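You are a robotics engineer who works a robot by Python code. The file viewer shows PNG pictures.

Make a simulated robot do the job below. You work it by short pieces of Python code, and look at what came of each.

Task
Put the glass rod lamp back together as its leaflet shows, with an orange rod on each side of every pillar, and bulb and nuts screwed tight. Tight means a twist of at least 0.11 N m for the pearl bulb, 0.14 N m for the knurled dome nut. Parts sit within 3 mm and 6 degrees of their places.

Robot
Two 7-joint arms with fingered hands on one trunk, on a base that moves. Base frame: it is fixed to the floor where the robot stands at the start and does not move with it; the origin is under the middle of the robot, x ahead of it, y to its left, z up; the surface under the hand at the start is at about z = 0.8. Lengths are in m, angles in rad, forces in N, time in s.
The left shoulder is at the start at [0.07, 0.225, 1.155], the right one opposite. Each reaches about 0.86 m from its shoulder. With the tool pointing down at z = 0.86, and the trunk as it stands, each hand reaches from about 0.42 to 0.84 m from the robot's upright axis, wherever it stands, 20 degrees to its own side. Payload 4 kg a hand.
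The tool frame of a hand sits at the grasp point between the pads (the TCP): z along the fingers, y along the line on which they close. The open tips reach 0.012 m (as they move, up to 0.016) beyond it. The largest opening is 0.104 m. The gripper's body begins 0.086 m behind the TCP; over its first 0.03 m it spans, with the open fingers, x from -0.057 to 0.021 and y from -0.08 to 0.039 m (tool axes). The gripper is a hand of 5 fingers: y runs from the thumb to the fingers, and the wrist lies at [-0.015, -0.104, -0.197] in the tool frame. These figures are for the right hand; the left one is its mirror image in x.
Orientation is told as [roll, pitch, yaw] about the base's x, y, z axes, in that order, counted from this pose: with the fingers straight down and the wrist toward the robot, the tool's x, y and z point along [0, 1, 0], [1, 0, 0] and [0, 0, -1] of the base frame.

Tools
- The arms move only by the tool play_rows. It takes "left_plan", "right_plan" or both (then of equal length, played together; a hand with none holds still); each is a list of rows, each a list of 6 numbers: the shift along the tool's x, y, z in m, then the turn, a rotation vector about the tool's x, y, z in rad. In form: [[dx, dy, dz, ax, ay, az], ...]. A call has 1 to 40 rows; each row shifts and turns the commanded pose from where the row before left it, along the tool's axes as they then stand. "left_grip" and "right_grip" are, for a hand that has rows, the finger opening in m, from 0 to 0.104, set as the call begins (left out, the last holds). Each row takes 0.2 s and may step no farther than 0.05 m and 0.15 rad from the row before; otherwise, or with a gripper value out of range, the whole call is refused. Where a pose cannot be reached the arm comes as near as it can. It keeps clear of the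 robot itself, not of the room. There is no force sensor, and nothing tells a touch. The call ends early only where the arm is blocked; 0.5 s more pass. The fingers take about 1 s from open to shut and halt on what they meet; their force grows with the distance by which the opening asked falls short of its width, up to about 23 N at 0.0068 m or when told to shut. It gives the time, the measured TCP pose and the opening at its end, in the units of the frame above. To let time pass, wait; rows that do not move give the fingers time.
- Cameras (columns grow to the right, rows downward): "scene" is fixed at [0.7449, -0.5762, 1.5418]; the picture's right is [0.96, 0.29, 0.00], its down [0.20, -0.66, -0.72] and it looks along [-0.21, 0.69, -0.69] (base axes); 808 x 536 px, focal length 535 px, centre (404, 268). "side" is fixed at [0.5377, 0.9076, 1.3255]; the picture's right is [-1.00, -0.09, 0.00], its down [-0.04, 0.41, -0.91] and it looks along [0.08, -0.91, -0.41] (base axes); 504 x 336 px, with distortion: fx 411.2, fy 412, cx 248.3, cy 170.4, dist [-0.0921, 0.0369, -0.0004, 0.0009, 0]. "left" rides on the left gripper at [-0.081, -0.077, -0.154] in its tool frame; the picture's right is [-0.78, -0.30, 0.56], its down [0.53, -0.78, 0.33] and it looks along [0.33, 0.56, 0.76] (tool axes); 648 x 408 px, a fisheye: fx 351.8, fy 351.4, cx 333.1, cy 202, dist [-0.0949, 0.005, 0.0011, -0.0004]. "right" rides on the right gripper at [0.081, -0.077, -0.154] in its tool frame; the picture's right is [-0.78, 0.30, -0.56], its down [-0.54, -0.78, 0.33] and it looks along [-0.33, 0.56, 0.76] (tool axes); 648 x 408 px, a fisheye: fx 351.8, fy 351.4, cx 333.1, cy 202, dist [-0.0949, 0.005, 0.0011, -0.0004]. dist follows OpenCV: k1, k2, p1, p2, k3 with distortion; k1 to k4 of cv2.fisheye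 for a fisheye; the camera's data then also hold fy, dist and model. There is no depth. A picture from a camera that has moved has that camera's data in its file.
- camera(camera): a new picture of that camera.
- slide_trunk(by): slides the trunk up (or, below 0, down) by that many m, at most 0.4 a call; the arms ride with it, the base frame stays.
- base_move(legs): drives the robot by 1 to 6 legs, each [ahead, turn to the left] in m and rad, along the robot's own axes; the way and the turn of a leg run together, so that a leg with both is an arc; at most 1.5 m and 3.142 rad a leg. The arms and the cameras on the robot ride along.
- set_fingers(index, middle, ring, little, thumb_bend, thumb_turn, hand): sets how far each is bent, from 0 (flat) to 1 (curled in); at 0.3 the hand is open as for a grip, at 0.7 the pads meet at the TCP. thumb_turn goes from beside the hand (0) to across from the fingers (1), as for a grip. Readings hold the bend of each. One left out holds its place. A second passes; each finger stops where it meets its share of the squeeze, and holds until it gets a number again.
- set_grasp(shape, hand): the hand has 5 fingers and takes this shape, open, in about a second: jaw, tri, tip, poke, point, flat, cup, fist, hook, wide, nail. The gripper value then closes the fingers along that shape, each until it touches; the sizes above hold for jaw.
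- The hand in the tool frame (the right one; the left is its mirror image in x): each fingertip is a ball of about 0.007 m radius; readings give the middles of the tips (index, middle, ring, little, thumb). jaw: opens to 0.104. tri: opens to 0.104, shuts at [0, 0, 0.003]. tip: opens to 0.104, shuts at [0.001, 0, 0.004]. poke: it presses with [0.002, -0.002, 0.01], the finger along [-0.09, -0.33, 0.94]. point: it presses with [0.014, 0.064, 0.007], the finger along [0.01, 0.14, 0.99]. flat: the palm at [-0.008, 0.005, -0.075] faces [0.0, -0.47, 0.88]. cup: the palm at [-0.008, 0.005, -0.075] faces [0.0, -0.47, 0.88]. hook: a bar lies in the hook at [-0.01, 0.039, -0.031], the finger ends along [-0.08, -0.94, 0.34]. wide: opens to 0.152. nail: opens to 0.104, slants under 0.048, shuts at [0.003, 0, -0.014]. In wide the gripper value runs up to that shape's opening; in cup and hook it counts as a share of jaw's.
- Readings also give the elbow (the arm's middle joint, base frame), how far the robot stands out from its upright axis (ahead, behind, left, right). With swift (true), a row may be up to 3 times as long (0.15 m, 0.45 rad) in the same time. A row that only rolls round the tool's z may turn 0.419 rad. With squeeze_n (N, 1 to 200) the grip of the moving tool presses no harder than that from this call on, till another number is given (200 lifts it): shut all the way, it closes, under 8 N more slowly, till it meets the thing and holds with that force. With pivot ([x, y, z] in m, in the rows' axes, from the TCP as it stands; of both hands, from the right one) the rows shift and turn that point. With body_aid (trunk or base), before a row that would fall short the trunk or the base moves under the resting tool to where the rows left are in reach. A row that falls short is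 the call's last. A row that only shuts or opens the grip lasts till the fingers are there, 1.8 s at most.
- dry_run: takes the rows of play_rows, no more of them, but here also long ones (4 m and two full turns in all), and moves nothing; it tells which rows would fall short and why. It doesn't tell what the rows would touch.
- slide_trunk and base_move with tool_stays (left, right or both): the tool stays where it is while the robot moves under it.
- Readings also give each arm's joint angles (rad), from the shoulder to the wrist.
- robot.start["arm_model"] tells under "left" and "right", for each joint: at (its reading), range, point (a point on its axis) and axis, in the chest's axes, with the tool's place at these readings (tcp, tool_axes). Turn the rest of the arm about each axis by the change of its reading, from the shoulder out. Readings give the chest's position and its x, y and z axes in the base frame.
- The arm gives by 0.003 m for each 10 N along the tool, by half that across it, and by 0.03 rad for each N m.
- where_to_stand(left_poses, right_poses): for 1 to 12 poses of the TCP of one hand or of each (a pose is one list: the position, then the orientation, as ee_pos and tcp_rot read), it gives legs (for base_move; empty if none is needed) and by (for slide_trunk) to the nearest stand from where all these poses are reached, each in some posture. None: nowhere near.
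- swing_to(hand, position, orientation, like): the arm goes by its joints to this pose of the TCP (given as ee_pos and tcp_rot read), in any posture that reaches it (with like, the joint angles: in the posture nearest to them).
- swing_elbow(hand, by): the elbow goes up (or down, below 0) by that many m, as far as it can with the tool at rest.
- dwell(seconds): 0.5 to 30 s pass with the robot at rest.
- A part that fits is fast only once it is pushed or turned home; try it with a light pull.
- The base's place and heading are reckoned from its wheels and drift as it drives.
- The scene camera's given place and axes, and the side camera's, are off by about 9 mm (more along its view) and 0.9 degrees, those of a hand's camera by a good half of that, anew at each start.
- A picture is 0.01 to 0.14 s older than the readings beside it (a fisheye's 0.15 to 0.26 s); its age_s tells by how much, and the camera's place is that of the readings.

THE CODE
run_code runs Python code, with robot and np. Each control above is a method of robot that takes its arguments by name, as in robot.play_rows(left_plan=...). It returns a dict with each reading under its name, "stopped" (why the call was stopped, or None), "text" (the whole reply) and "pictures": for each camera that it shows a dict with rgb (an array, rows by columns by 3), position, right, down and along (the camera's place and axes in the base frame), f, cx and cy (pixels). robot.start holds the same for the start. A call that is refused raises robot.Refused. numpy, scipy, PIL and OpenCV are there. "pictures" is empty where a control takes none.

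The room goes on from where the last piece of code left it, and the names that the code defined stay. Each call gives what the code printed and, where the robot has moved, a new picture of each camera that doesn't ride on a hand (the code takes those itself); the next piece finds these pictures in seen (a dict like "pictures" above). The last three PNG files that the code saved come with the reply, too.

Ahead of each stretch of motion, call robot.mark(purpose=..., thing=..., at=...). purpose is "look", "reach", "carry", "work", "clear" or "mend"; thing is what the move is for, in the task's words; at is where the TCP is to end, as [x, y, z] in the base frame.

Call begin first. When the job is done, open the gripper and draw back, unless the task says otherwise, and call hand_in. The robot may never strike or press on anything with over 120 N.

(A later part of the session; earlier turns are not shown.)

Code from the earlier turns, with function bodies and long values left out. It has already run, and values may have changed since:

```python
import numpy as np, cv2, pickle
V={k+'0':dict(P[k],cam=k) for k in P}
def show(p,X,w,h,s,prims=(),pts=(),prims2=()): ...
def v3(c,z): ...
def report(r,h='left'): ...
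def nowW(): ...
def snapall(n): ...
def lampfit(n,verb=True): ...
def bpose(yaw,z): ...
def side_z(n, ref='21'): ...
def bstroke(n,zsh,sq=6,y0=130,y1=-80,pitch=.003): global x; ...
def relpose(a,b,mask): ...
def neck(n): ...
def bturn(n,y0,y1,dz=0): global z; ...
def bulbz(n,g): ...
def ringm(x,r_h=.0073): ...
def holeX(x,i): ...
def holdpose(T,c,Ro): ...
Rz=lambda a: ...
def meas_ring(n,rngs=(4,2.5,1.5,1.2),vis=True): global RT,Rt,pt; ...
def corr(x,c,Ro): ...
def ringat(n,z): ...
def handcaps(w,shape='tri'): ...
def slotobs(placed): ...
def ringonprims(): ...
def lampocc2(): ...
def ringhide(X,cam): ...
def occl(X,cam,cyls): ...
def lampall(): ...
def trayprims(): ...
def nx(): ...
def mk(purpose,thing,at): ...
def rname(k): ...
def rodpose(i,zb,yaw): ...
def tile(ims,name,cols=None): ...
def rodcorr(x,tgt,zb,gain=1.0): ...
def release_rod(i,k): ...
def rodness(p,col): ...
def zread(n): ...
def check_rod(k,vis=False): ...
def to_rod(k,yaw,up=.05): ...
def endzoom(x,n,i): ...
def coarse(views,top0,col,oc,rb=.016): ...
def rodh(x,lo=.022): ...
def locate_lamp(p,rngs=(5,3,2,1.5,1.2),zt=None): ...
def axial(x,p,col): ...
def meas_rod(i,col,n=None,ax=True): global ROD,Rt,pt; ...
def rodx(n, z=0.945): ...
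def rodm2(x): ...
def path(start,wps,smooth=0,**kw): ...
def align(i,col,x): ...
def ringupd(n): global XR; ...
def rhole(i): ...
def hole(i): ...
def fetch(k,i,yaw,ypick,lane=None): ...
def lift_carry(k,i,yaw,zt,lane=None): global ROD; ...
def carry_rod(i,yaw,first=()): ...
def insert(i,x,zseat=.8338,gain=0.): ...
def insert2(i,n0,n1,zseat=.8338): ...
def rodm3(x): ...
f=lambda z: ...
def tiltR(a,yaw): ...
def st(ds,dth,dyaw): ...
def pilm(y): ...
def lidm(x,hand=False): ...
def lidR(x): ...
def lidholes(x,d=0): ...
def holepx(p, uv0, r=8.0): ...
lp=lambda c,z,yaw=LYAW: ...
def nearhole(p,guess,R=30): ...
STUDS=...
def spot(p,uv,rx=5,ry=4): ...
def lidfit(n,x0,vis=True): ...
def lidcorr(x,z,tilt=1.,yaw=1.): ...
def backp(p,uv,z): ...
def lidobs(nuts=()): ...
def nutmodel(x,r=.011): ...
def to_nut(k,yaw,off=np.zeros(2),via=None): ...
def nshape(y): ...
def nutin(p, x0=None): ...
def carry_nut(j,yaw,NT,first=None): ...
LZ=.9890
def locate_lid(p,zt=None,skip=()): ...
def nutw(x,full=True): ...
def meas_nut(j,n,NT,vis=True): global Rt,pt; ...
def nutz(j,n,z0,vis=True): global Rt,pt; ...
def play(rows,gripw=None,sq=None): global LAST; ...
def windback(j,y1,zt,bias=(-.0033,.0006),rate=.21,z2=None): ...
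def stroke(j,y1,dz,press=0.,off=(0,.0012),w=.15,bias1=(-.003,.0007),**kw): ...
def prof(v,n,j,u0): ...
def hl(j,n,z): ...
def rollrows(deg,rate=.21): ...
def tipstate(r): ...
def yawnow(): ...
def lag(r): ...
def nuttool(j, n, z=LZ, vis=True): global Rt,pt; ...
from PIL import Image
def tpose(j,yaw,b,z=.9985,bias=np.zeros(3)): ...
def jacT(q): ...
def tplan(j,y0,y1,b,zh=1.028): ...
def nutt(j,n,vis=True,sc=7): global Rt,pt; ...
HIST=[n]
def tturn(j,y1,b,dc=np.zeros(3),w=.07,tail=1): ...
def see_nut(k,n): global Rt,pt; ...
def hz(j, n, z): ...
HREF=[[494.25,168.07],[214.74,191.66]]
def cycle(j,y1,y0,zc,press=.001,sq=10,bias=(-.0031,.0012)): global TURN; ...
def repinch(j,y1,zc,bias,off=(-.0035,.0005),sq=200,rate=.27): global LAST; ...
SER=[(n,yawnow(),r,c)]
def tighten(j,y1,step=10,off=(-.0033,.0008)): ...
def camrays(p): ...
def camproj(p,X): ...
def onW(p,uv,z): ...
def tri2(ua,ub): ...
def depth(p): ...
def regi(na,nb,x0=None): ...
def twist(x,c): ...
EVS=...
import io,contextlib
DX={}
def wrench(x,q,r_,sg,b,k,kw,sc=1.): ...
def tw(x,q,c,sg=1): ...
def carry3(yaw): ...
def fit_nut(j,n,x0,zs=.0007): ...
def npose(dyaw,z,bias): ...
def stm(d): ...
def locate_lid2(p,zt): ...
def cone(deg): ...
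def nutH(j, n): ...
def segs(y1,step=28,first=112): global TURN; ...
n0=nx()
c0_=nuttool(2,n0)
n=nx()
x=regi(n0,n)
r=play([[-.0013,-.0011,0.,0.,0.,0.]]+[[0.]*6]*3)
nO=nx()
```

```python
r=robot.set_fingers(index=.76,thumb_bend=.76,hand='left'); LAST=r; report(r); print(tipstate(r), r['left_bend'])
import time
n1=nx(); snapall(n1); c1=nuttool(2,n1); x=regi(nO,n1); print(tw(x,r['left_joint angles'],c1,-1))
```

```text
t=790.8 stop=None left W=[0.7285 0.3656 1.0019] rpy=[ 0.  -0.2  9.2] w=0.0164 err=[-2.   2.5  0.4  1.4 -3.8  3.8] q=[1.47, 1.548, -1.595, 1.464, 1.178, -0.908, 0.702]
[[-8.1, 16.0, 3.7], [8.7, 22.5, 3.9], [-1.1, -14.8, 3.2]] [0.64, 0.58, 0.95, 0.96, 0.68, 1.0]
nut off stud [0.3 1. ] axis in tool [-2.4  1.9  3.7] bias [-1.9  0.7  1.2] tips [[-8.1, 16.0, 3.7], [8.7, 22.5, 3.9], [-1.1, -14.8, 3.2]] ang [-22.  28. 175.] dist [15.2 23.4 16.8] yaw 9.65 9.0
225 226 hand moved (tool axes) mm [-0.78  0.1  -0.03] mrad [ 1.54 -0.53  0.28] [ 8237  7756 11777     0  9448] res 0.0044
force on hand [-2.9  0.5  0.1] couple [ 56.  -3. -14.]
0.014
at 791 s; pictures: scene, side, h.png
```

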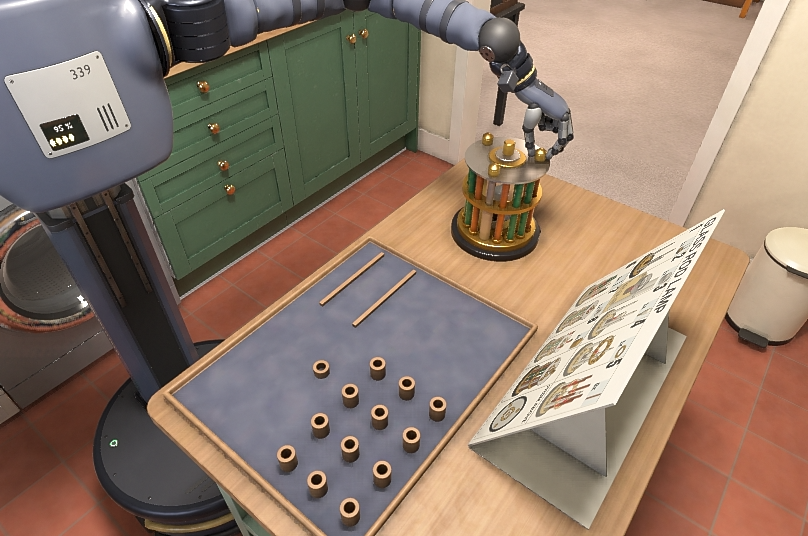

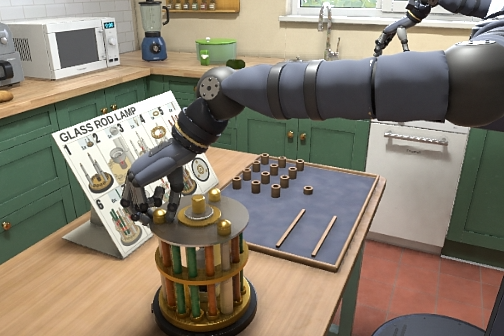

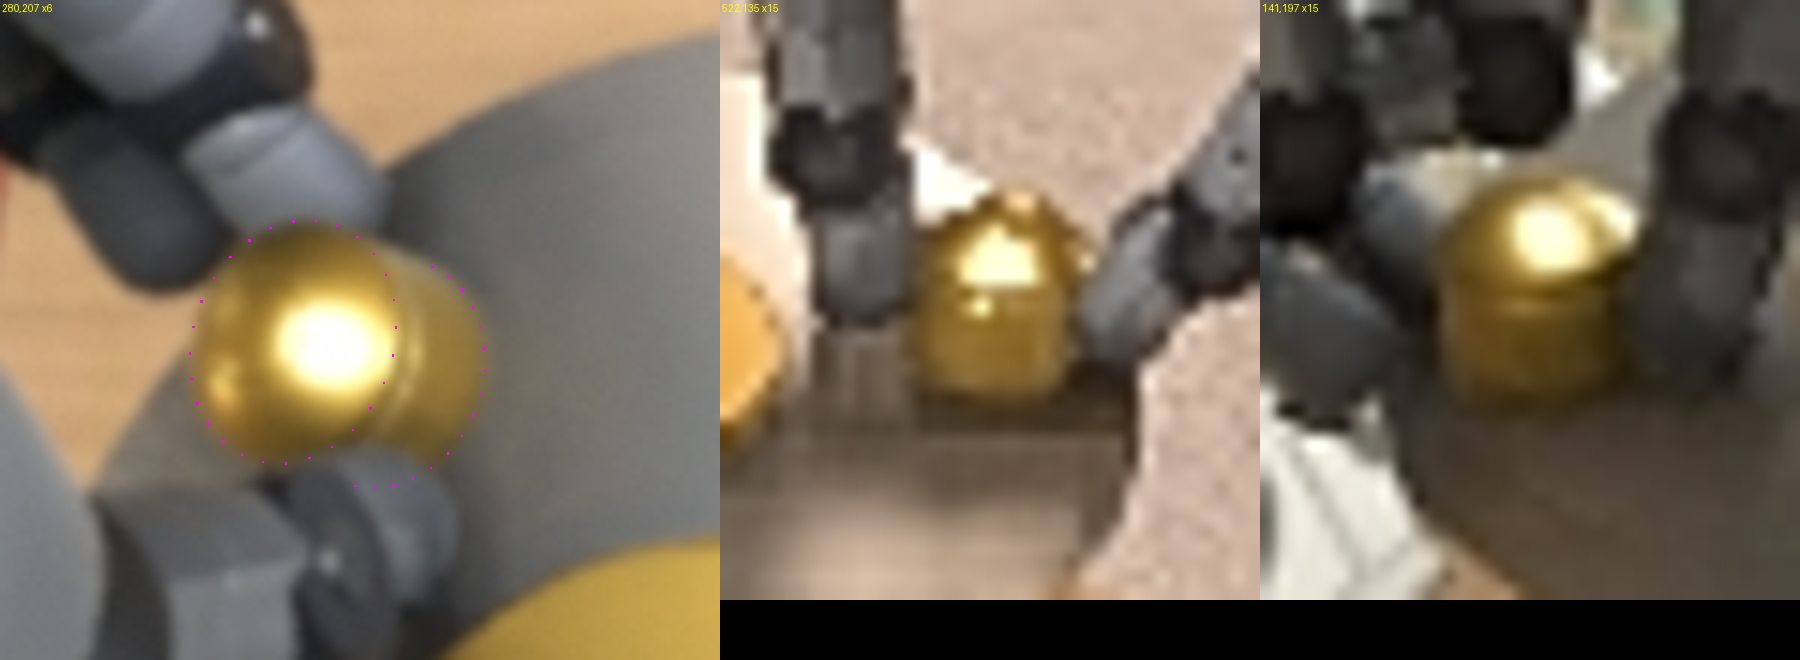

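```python
rr=robot.camera(camera='left'); print(rr['text'][:900])
n2=nx(); snapall(n2); x=regi(nO,n2)
ims=[cv2.resize(V['left'+k]['rgb'][190:350,265:395],None,fx=3,fy=3,interpolation=cv2.INTER_CUBIC) for k in ['181','182','191','196','197','223',nO,n2]]
Image.fromarray(np.vstack([np.hstack(ims[:4]),np.hstack(ims[4:])])).save('a.png')
print(SER[0][2]['text'][:900]); print([k for k in V['left181'].keys()])
```

```text
taken
225 227 hand moved (tool axes) mm [-0.78  0.1  -0.03] mrad [ 1.53 -0.51  0.28] [ 8237  7756 11777     0  9448] res 0.0042
clock: 647.0
left_ee_pos: [0.6328, 0.3867, 0.9996]
left_tcp_rot: [0.0, -0.001, -0.962]
left_gripper_width: 0.0148
left_shape: fingers
left_bend: [0.61, 0.58, 0.95, 0.96, 0.69, 1.0]
left_fingertips: [[-0.0073, 0.0178, 0.0047], [0.0094, 0.0237, 0.004], [0.0252, -0.0067, -0.0545], [0.036, -0.008, -0.0623], [0.0015, -0.0101, 0.003]]
left_joint angles: [1.768, 1.756, -1.789, 1.356, 2.077, -1.157, -1.016]
left_elbow: [0.2714, 0.4789, 1.2069]
right_ee_pos: [0.1638, -0.5695, 1.1214]
right_tcp_rot: [-0.001, 0.004, -0.707]
right_gripper_width: 0.1038
right_shape: jaw
right_bend: [0.3, 0.3, 0.3, 0.3, 0.3, 0.97]
right_fingertips: [[0.0051, 0.0583, 0.002], [-0.0109, 0.0591, 0.0041], [-0.027, 0.0594, -0.0001], [-0.0428, 0.0573, -0.0187], [0.0009, -0.0598, 0.0013]]
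right_joint angles: [1.189, 1.787, -0.878, 2.224, 1.403, -1.293, 0.75]
right_elbow: [-0.2239, -0.5033, 1.2512]
trunk travel left (down, up)
['position', 'right', 'down', 'along', 'f', 'cx', 'cy', 'fy', 'dist', 'model', 'age_s', 'rgb', 'cam', 'W']
at 791 s; pictures: a.png
```

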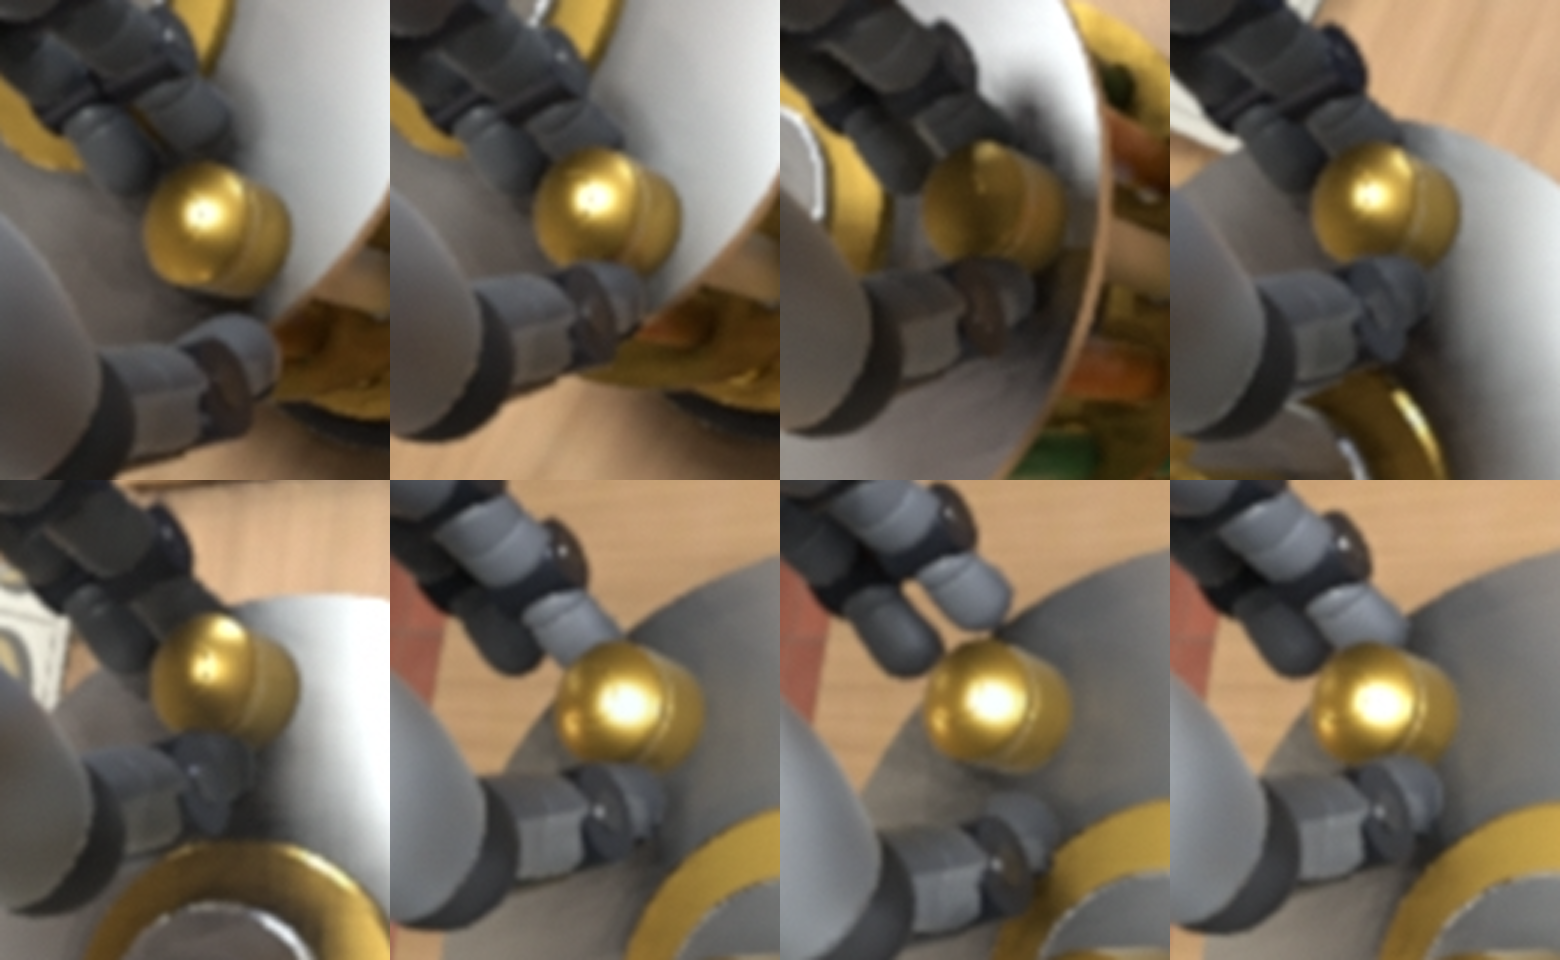

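```python
r=robot.set_fingers(thumb_bend=.78,hand='left'); LAST=r; report(r); print(tipstate(r), r['left_bend'], r['text'][:200])
n1=nx(); snapall(n1); c1=nuttool(2,n1); x=regi(nO,n1); print(tw(x,r['left_joint angles'],c1,-1))
```

```text
t=791.7 stop=None left W=[0.726  0.3634 1.0016] rpy=[-0.1  0.1  9.3] w=0.0152 err=[-4.5  0.4  0.1 -1.5  1.8  5.8] q=[1.468, 1.55, -1.597, 1.468, 1.18, -0.911, 0.702]
[[-8.3, 18.1, 3.2], [8.7, 22.5, 3.9], [-1.3, -10.6, 2.8]] [0.62, 0.58, 0.95, 0.96, 0.68, 1.0] clock: 791.7
left_ee_pos: [0.7322, 0.3565, 0.9979]
left_tcp_rot: [-0.001, 0.002, 0.157]
left_gripper_width: 0.0152
left_shape: fingers
left_bend: [0.62, 0.58, 0.95, 0.96, 0.68, 1.0]
left_fingertips: [
nut off stud [-0.6  0.3] axis in tool [-3.2  4.4  3. ] bias [-5.3  0.4  0.5] tips [[-8.3, 18.1, 3.2], [8.7, 22.5, 3.9], [-1.3, -10.6, 2.8]] ang [-21.  33. 173.] dist [14.6 21.6 15.1] yaw 9.42 9.0
225 228 hand moved (tool axes) mm [-0.05 -2.52  0.42] mrad [ 6.15 -0.23  0.04] [ 8237  7756 11777     0  9448] res 0.0041
force on hand [ -0.6 -14.6  -0.2] couple [126. -26. -60.]
0.06
at 792 s; pictures: scene, side, h.png
```

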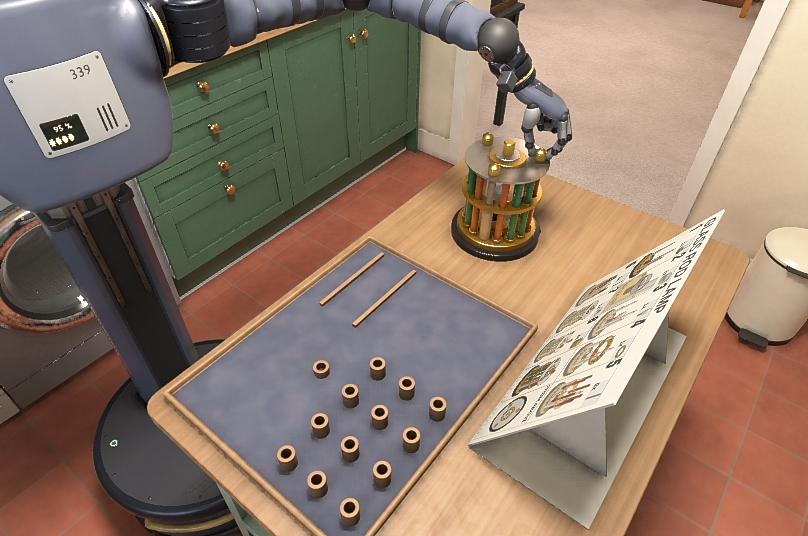

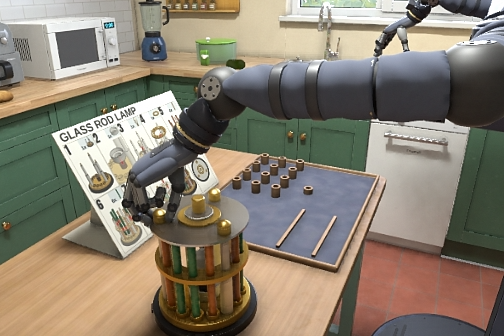

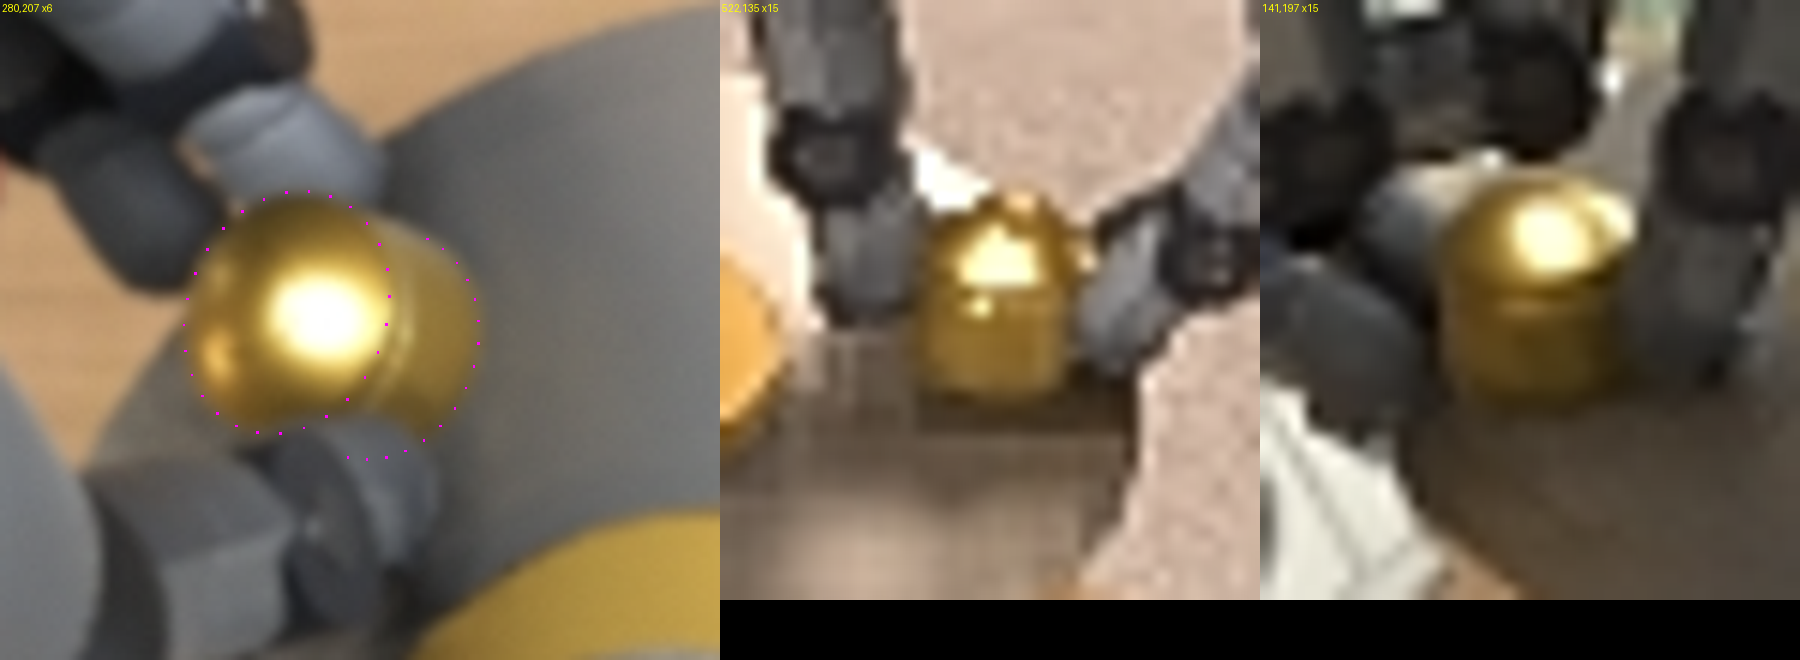

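```python
r=stroke(2,-17,0,off=(-.0031,.0020),bias1=None,w=.11,tail=4); print(tipstate(r))
n0=nx(); snapall(n0); c0_=nuttool(2,n0)
```

```text
t=793.8 stop=None left W=[0.7288 0.3692 1.0027] rpy=[  0.   -0.1 -16.6] w=0.0143 err=[-3.   5.4  1.2  0.5 -1.3  7.6] q=[1.438, 1.55, -1.571, 1.306, 1.667, -0.798, -0.106]
[[-7.1, 17.6, 2.9], [8.7, 22.5, 3.9], [-7.3, -11.1, 4.3]]
nut off stud [-0.2  0.9] axis in tool [-4.9  4.6  2.8] bias [-4.5  3.8  0.3] tips [[-7.1, 17.6, 2.9], [8.7, 22.5, 3.9], [-7.3, -11.1, 4.3]] ang [-10.  37. 189.] dist [13.2 22.5 15.8] yaw -16.51 -17.0
at 794 s; pictures: scene, side, h.png
```

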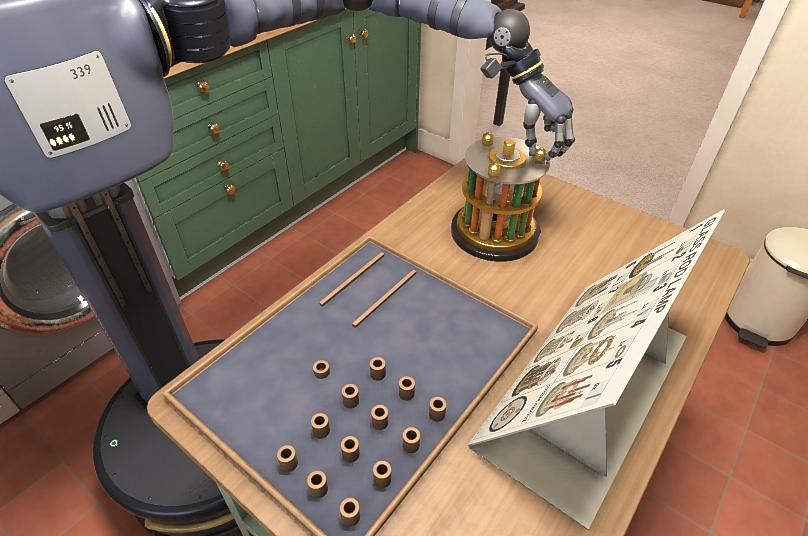

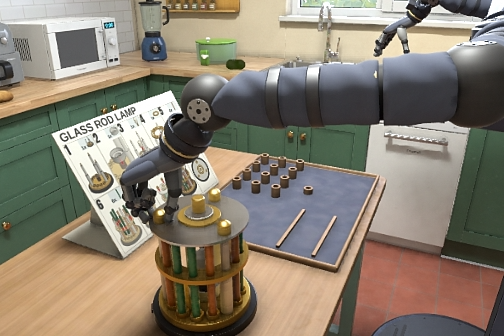

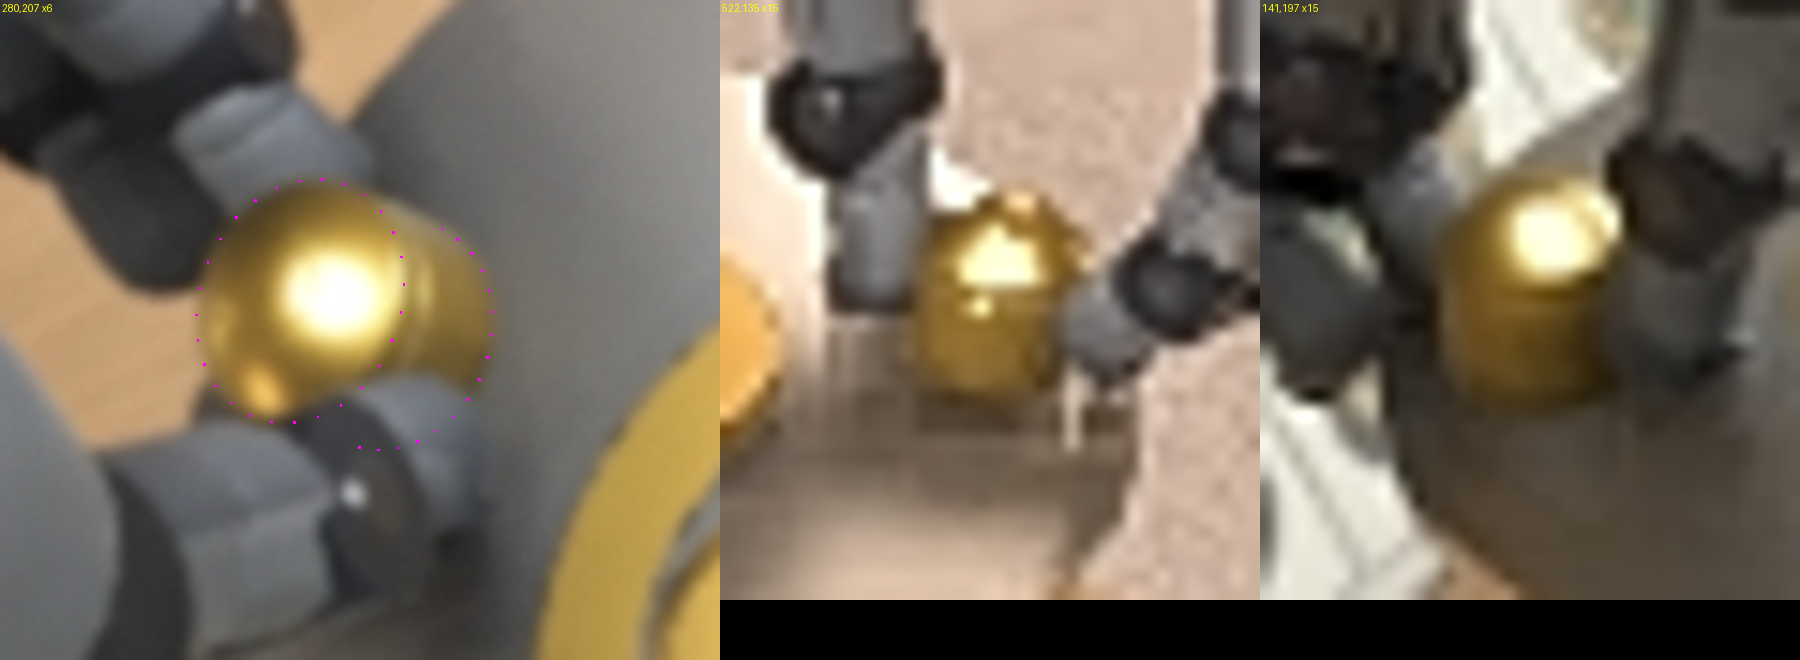

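```python
mk('clear','knurled dome nut',nowW()[0])
r=play([[0.]*6]*9,.031); n=nx(); snapall(n); x=regi(n0,n); print('twist',tw(x,r['left_joint angles'],c0_), twist(x,c0_)); c=nuttool(2,n)
for e_ in EVS:
    if e_[6]==0: print(e_[0], tw(DX[e_[0]],e_[3],np.array(e_[4])/1000,e_[5]))
```

```text
t=795.7 stop=None left W=[0.7304 0.3653 1.0015] rpy=[  0.   -0.1 -16.8] w=0.0308 err=[-1.5  1.5 -0.   0.2 -2.2  3.6] q=[1.44, 1.548, -1.571, 1.307, 1.667, -0.796, -0.106]
229 230 hand moved (tool axes) mm [-2.01  1.65 -0.08] mrad [-1.17 -1.71  2.5 ] [12396  9089 14641     0 10036] res 0.0047
force on hand [ 7.1 -7.  -0.5] couple [ -4.  24. -23.]
force on hand [ 13.4 -11.    0.3] couple N mm [  5.  16. -76.]
twist 0.023 0.07611442975184327
nut off stud [-0.1  0.7] axis in tool [-3.   3.1  2.9] bias [-3.4  1.4  0.4] tips [[-8.0, 22.7, 3.3], [8.7, 22.5, 3.9], [0.1, -24.4, 3.3]] ang [-14.  31. 173.] dist [20.2 22.7 27.7] yaw -16.67 -17.0
force on hand [-3.6 -5.5  0.9] couple [-11.  31. -30.]
close1 14N 0.03
force on hand [ 6.  -2.3  1.3] couple [-11. -21. -72.]
rel pic5 0.072
force on hand [ 3.6  2.4 11.1] couple [ 63. -37.  28.]
pull -0.028
force on hand [  6.9 -10.8   0.2] couple [  6.  -4. -32.]
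close0a 0.032
force on hand [  5.  -16.2  -0.8] couple [  -9.   20. -162.]
close0b 0.162
force on hand [  0.3 -20.4   1.3] couple [   5.    0. -186.]
rel0b 0.186
force on hand [ -1.7 -14.7  -1. ] couple [ -32.   26. -148.]
close1b 0.148
force on hand [ 18.1 -15.9   4.5] couple [ -62.   21. -158.]
rel1b 0.158
at 796 s; pictures: scene, side, h.png
```

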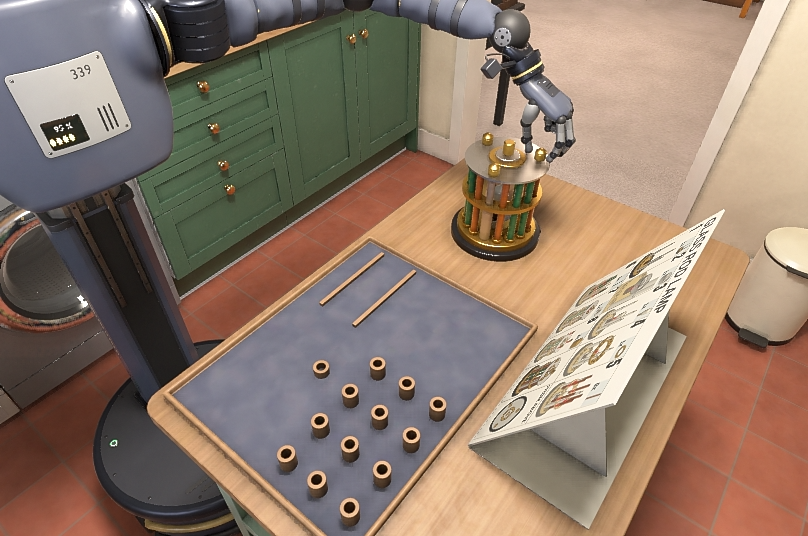

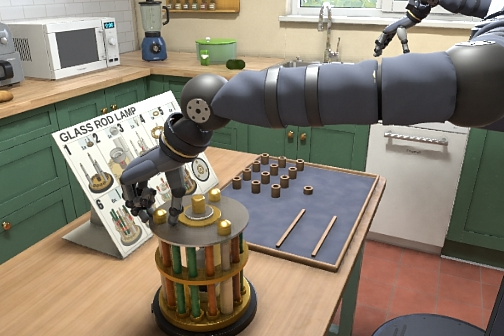

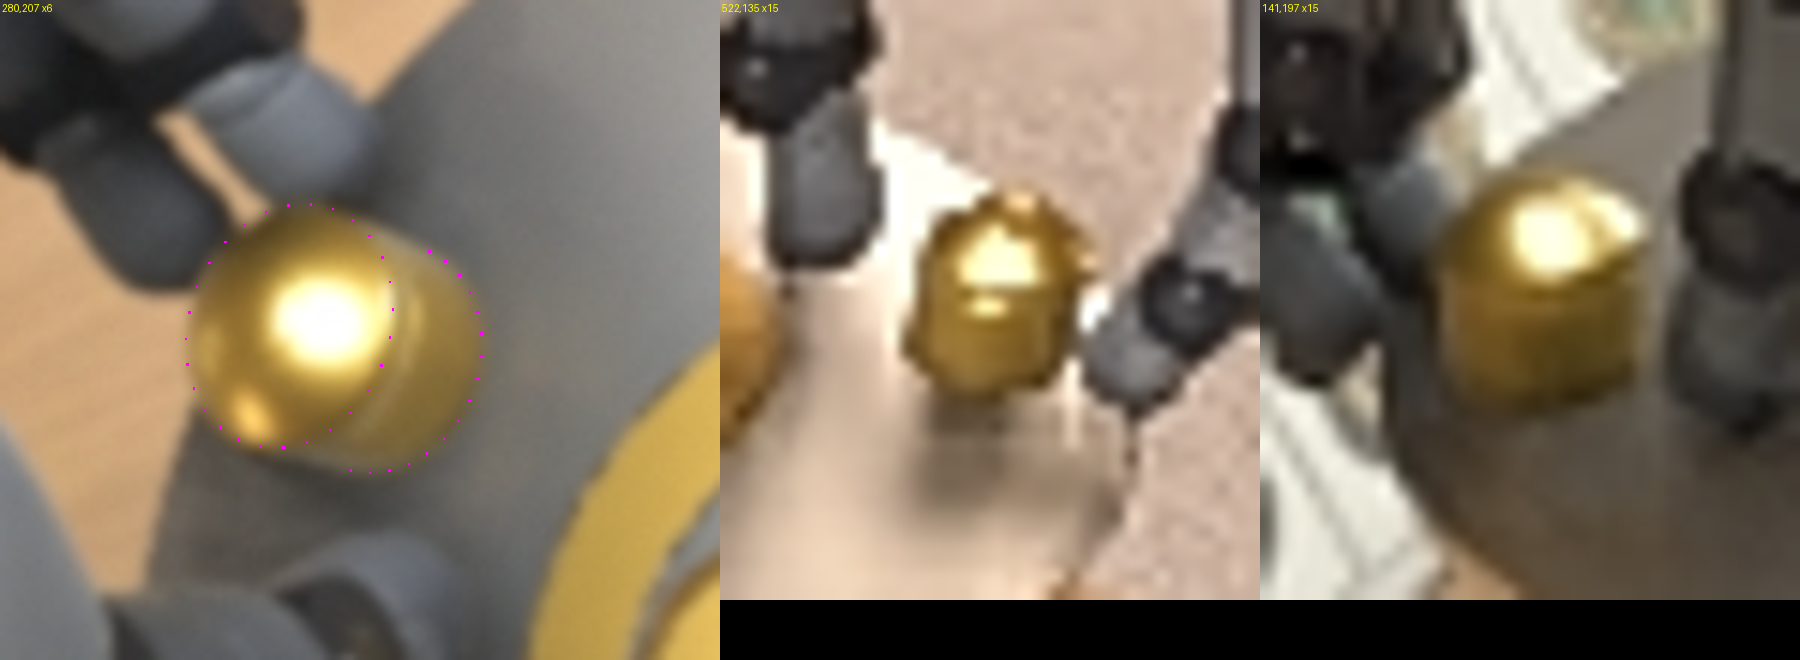

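```python
ks=['190','191','192','193','195','196','197','198','199','200','201','202','203','228','229']
ims=[]
for k in ks:
    im=cv2.resize(V['left'+k]['rgb'][200:340,275:385],None,fx=3,fy=3,interpolation=cv2.INTER_CUBIC).copy(); cv2.putText(im,k,(5,25),0,.8,(255,255,0),2)
    for g in range(0,330,60): cv2.line(im,(g,0),(g,419),(255,0,255),1) if False else None
    ims.append(im)
Image.fromarray(np.vstack([np.hstack(ims[i:i+5]) for i in range(0,15,5)])).save('a.png')
for k in ks:
    p=V['left'+k]; print(k,np.round(p['position'],4),np.round(np.degrees(np.arctan2(p['along'][1],p['along'][0])),1))
print(type(HIST), len(HIST)); print(str(HIST[-1])[:600] if isinstance(HIST,list) else list(HIST)[-5:])
```

```text
190 [0.5769 0.4759 1.1511] -74.2
191 [0.577  0.4785 1.1512] -73.9
192 [0.6133 0.4909 1.151 ] -93.6
193 [0.6125 0.4876 1.1508] -93.9
195 [0.5571 0.3042 1.1498] -29.1
196 [0.5536 0.3059 1.1513] -28.8
197 [0.5755 0.3433 1.1507] -50.6
198 [0.5749 0.3401 1.153 ] -51.1
199 [0.5748 0.3422 1.1504] -51.1
200 [0.5744 0.3397 1.1528] -50.9
201 [0.607  0.3702 1.1518] -72.8
202 [0.6042 0.3674 1.153 ] -73.3
203 [0.2619 0.0025 0.9956] -70.9
228 [0.6692 0.2641 1.1514] 39.9
229 [0.6375 0.3054 1.1507] 14.0
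<class 'list'> 4
165
at 796 s; pictures: a.png
```

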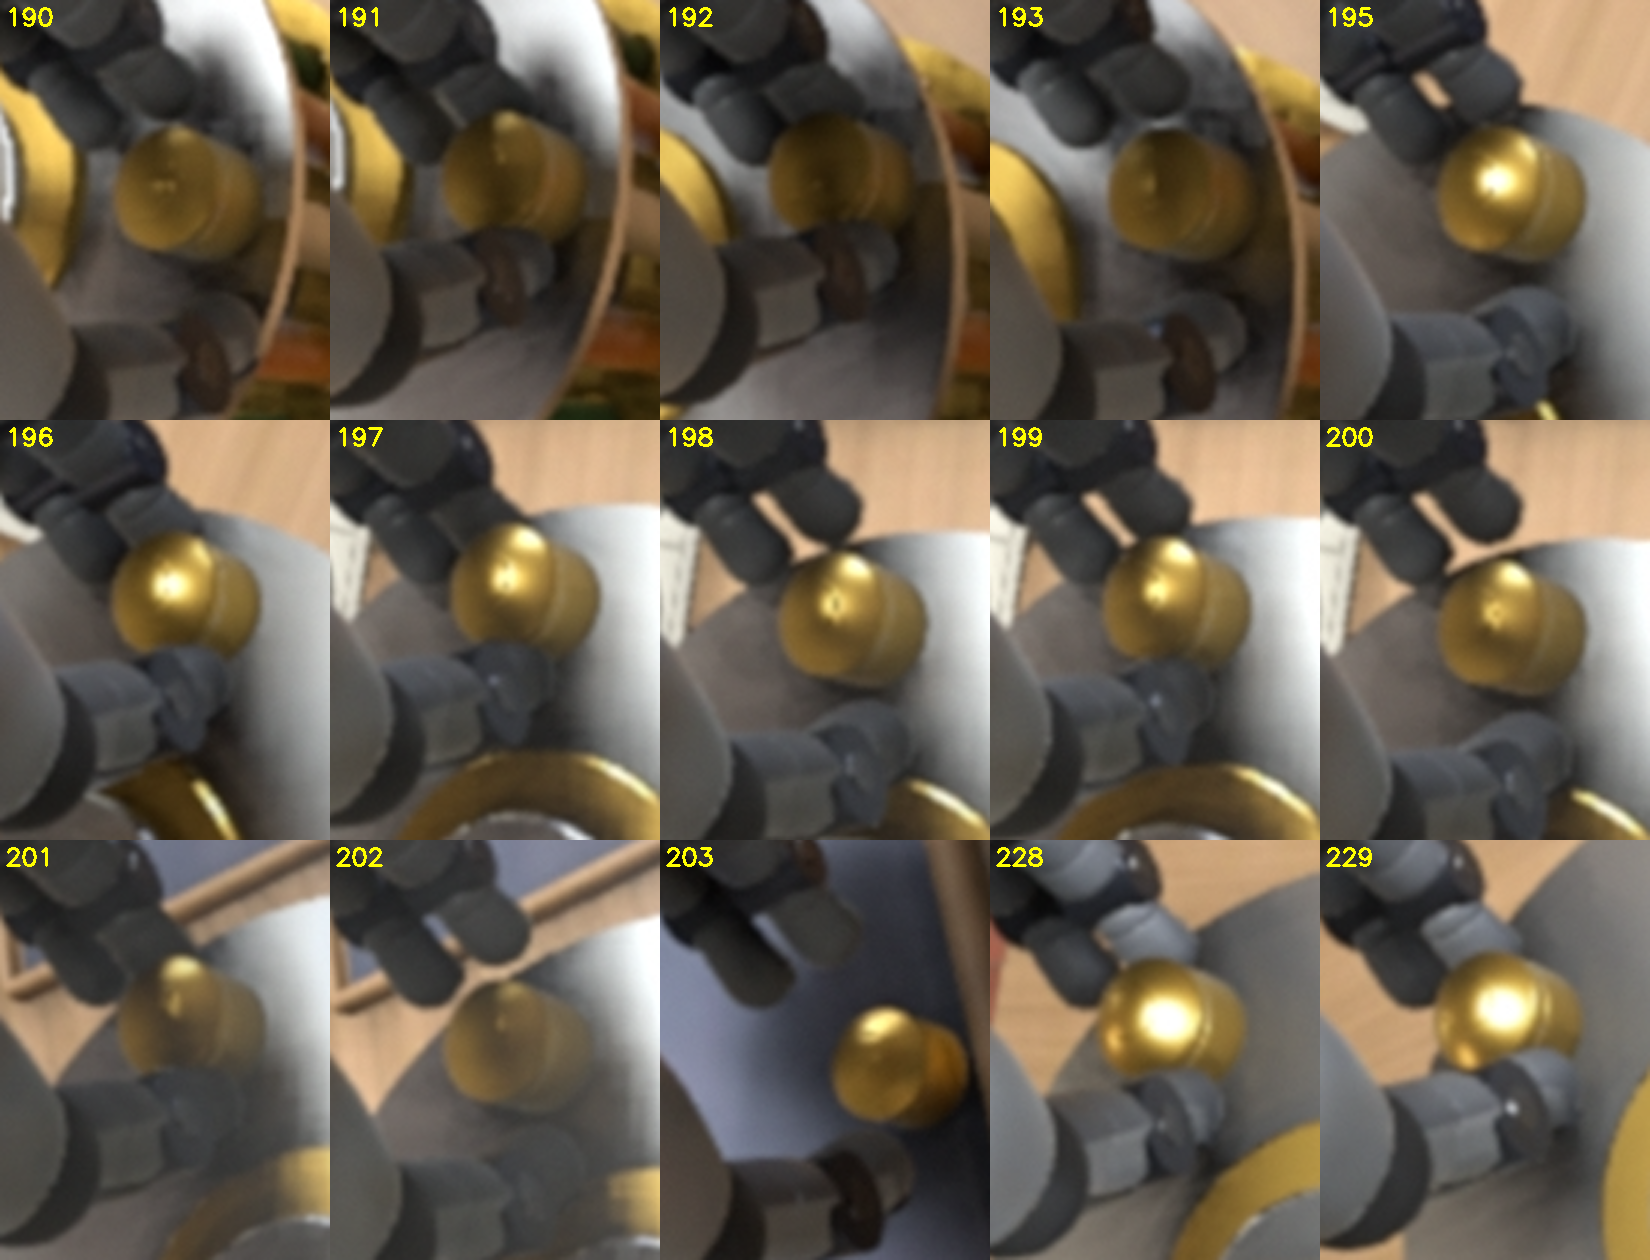

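```python
with contextlib.redirect_stdout(io.StringIO()): c201=nuttool(1,'201',vis=False) if False else None
x_=regi('201','202'); print(twist(x_,np.array([-.006,.004])))
x_=regi('199','200'); print(twist(x_,np.array([-.0055,.004])))
mk('work','knurled dome nut',v3(STUDS[2][:2],1.003))
r=play([[.0033,.0014,0.,0.,0.,0.]]+[[0.]*6]*3)
nO=nx(); snapall(nO); c=nuttool(2,nO)
```

```text
201 202 hand moved (tool axes) mm [-2.55  3.16 -0.58] mrad [-0.31 -1.65  8.47] [25968 23365  4566     0  9102] res 0.0079
force on hand [ 17.  -21.1   1.9] couple N mm [ -61.   -8. -341.]
0.34064755991899387
199 200 hand moved (tool axes) mm [-0.98  4.13 -0.82] mrad [-1.28 -0.8   1.74] [13968 24254 17029     0  4912] res 0.0062
force on hand [  6.5 -27.5   2.7] couple N mm [ -51.   -8. -183.]
0.18344043337991103
t=796.6 stop=None left W=[0.7326 0.3681 1.0034] rpy=[  0.   -0.1 -16.8] w=0.0308 err=[-1.6  1.5  1.9  0.2 -2.2  3.6] q=[1.44, 1.541, -1.567, 1.29, 1.676, -0.801, -0.12]
nut off stud [0.1 0.8] axis in tool [-5.6  1.2  4.2] bias [-3.   0.6  1.7] tips [[-8.0, 22.7, 3.3], [8.7, 22.5, 3.9], [0.1, -24.4, 3.3]] ang [ -6.  34. 168.] dist [21.6 25.6 26.2] yaw -16.65 -17.0
at 797 s; pictures: scene, side, h.png
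```

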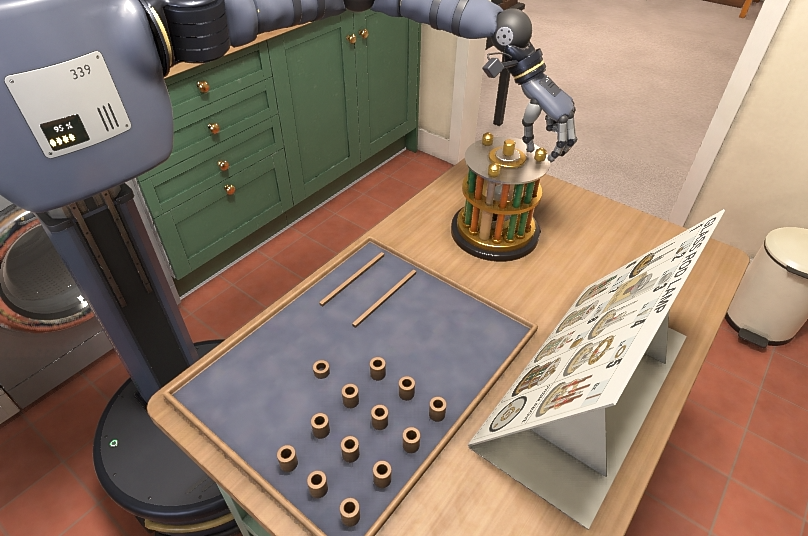

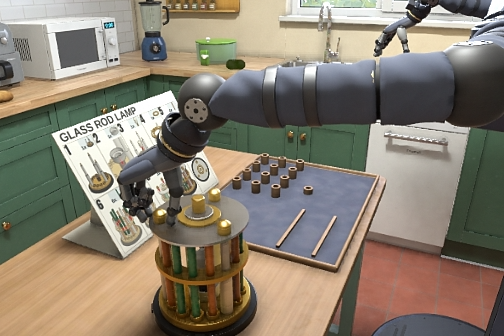

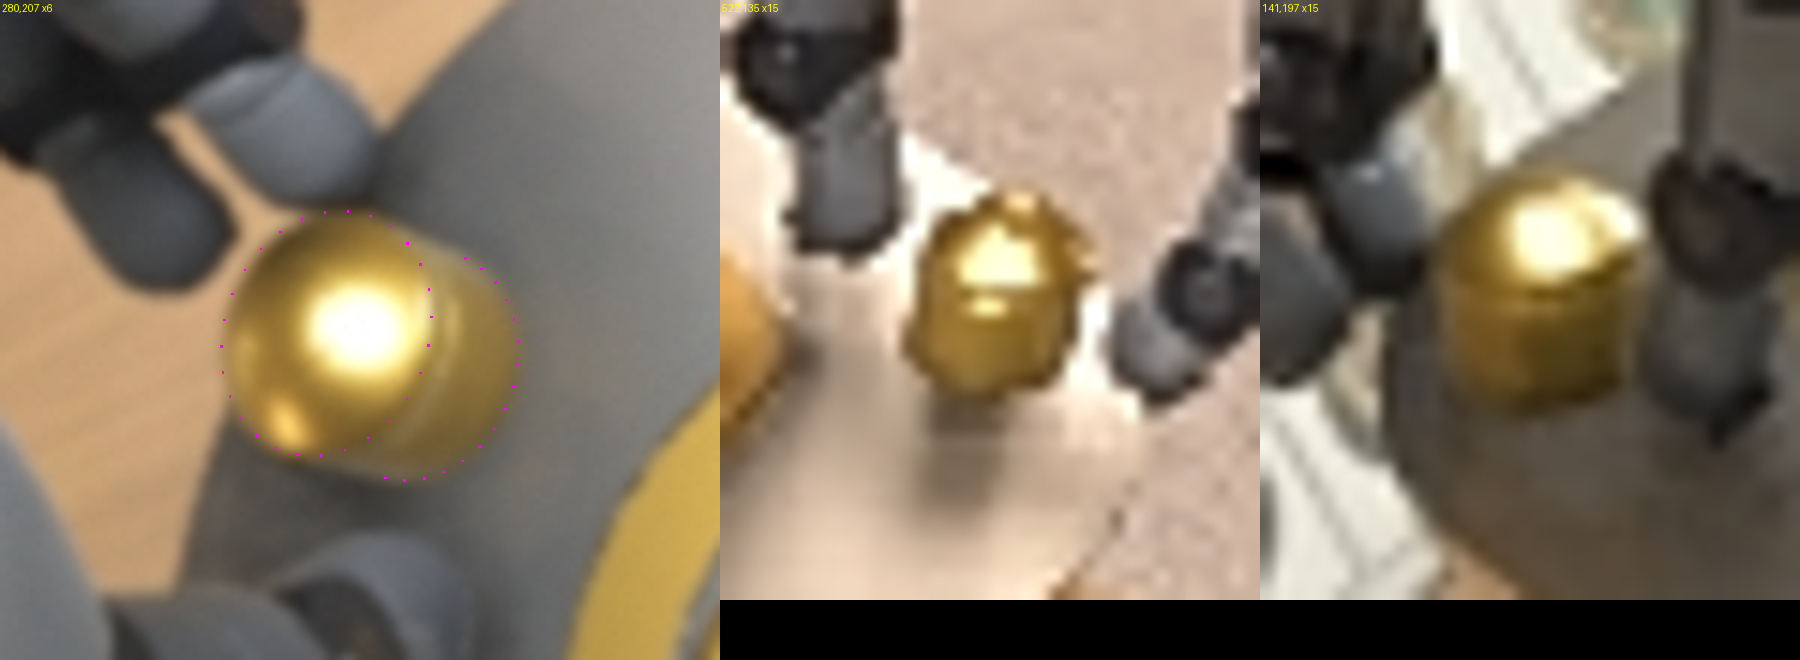

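```python
r=robot.set_fingers(index=.76,thumb_bend=.76,hand='left'); LAST=r; report(r); print(tipstate(r), r['left_bend'])
n1=nx(); snapall(n1); c1=nuttool(2,n1); x=regi(nO,n1); print(tw(x,r['left_joint angles'],c1,-1), twist(-x,c1))
```

```text
t=797.7 stop=None left W=[0.7305 0.3701 1.0027] rpy=[ -0.1  -0.1 -16.6] w=0.0128 err=[-3.6  3.5  1.2 -1.4 -0.7  7.6] q=[1.438, 1.545, -1.569, 1.292, 1.676, -0.801, -0.12]
[[-8.5, 18.2, 3.9], [8.7, 22.5, 3.9], [1.9, -7.5, 3.1]] [0.62, 0.58, 0.95, 0.96, 0.69, 1.0]
nut off stud [-0.3  0.8] axis in tool [-7.   3.2  3. ] bias [-5.   2.6  0.5] tips [[-8.5, 18.2, 3.9], [8.7, 22.5, 3.9], [1.9, -7.5, 3.1]] ang [ -6.  39. 140.] dist [15.1 24.9 13.9] yaw -16.56 -17.0
231 232 hand moved (tool axes) mm [ 1.26 -2.58  0.48] mrad [ 2.23  1.09 -0.77] [12538  9210 15105     0  9595] res 0.0051
force on hand [  3.1 -12.5   0.1] couple [ -7.  12. -54.]
force on hand [  8.4 -17.2   1.6] couple N mm [  18.   -0. -119.]
0.054 0.11907422997324948
at 798 s; pictures: scene, side, h.png
```

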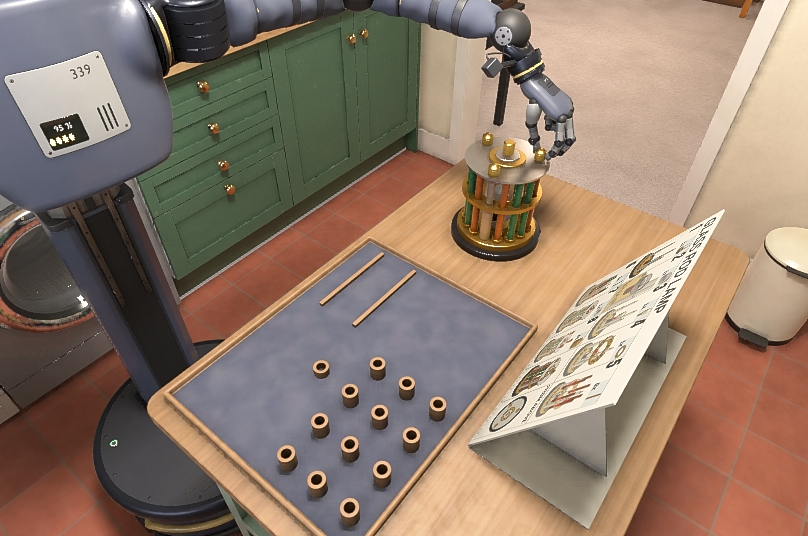

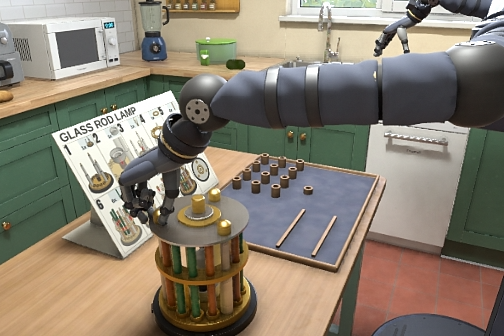

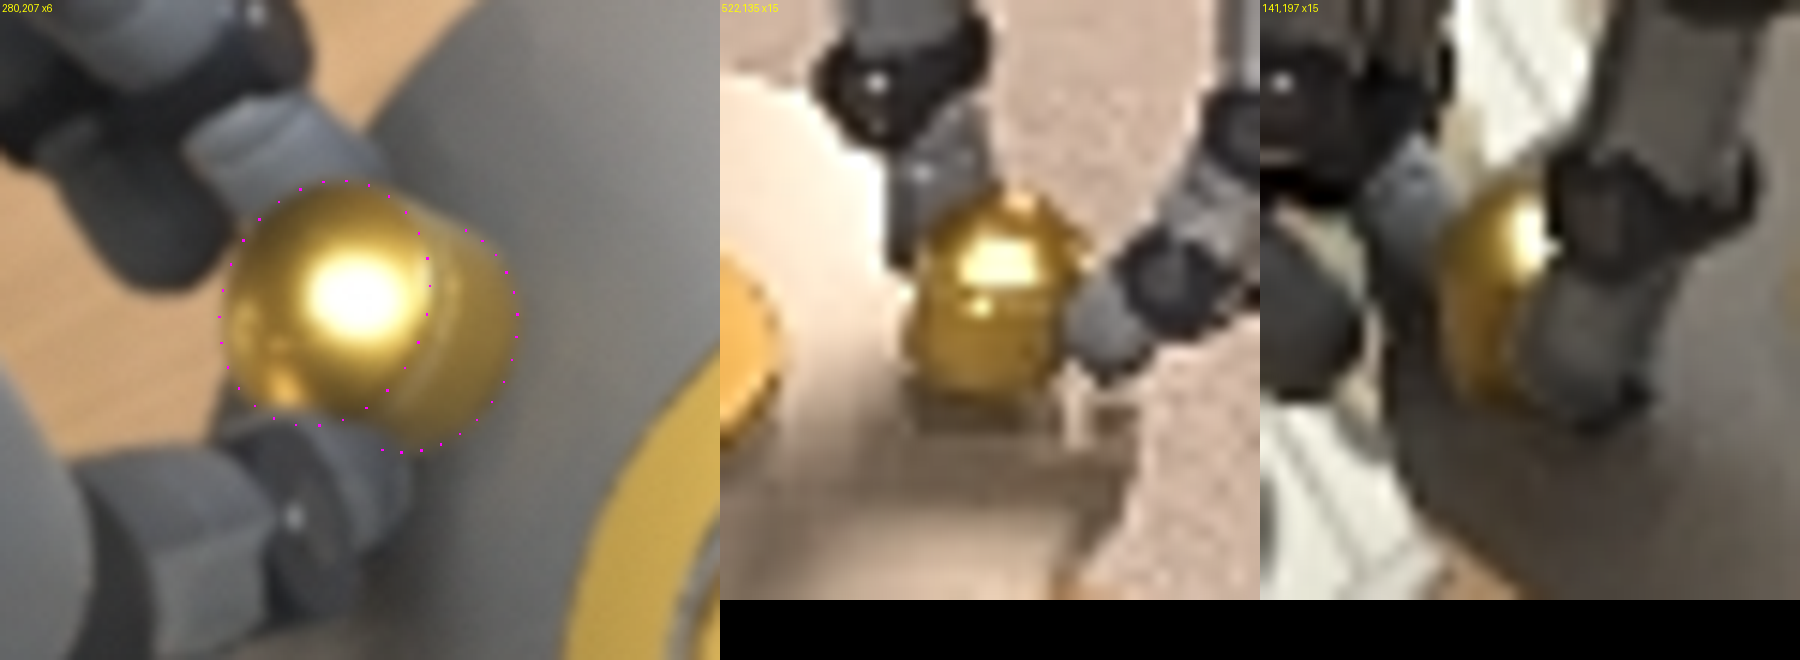

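```python
print(HREF)
for j,k in [(2,'221'),(2,'222'),(2,'224'),(2,'225'),(2,'230'),(2,'231'),(1,'198'),(1,'200'),(1,'202'),(0,'190'),(0,'193')]:
    try: print(j,k,nutH(j,k))
    except Exception as e_: print(j,k,'err',e_)
```

```text
[[494.25, 168.07], [214.74, 191.66]]
2 221 0.9895
2 222 0.9885
2 224 0.991
2 225 0.9889
2 230 0.9885
2 231 0.9886
1 198 0.9863
1 200 0.9861
1 202 0.9879
0 190 0.9903
0 193 0.9906
at 798 s; pictures: none, as the robot has not moved
```

```python
for k in ['217','218','219','220','221','222','223','224','225','229','230','231','232']:
    try: print(k,hz(2,k,LZ))
    except Exception as e_: print(k,'err',e_)
print('stud0',hz(0,'231',LZ),'stud1',hz(1,'231',LZ))
tile([show(V['scene231'],v3(STUDS[j],LZ+.008),36,36,14) for j in (0,1,2)],'a.png')
tile([show(V['side231'],v3(STUDS[j],LZ+.008),36,36,14) for j in (0,1,2)],'b.png')
```

```text
217 [0.29, 1.25]
218 [0.46, 0.59]
219 [0.46, 0.59]
220 [0.43, 0.44]
221 [0.4, -0.06]
222 [0.73, 0.14]
223 [0.7, 0.18]
224 [0.74, 0.19]
225 [0.7, 0.15]
229 [0.72, 0.13]
230 [0.73, 0.19]
231 [0.74, 0.22]
232 [0.48, 0.22]
stud0 [0.34, 0.37] stud1 [0.02, 0.15]
at 798 s; pictures: a.png, b.png
```

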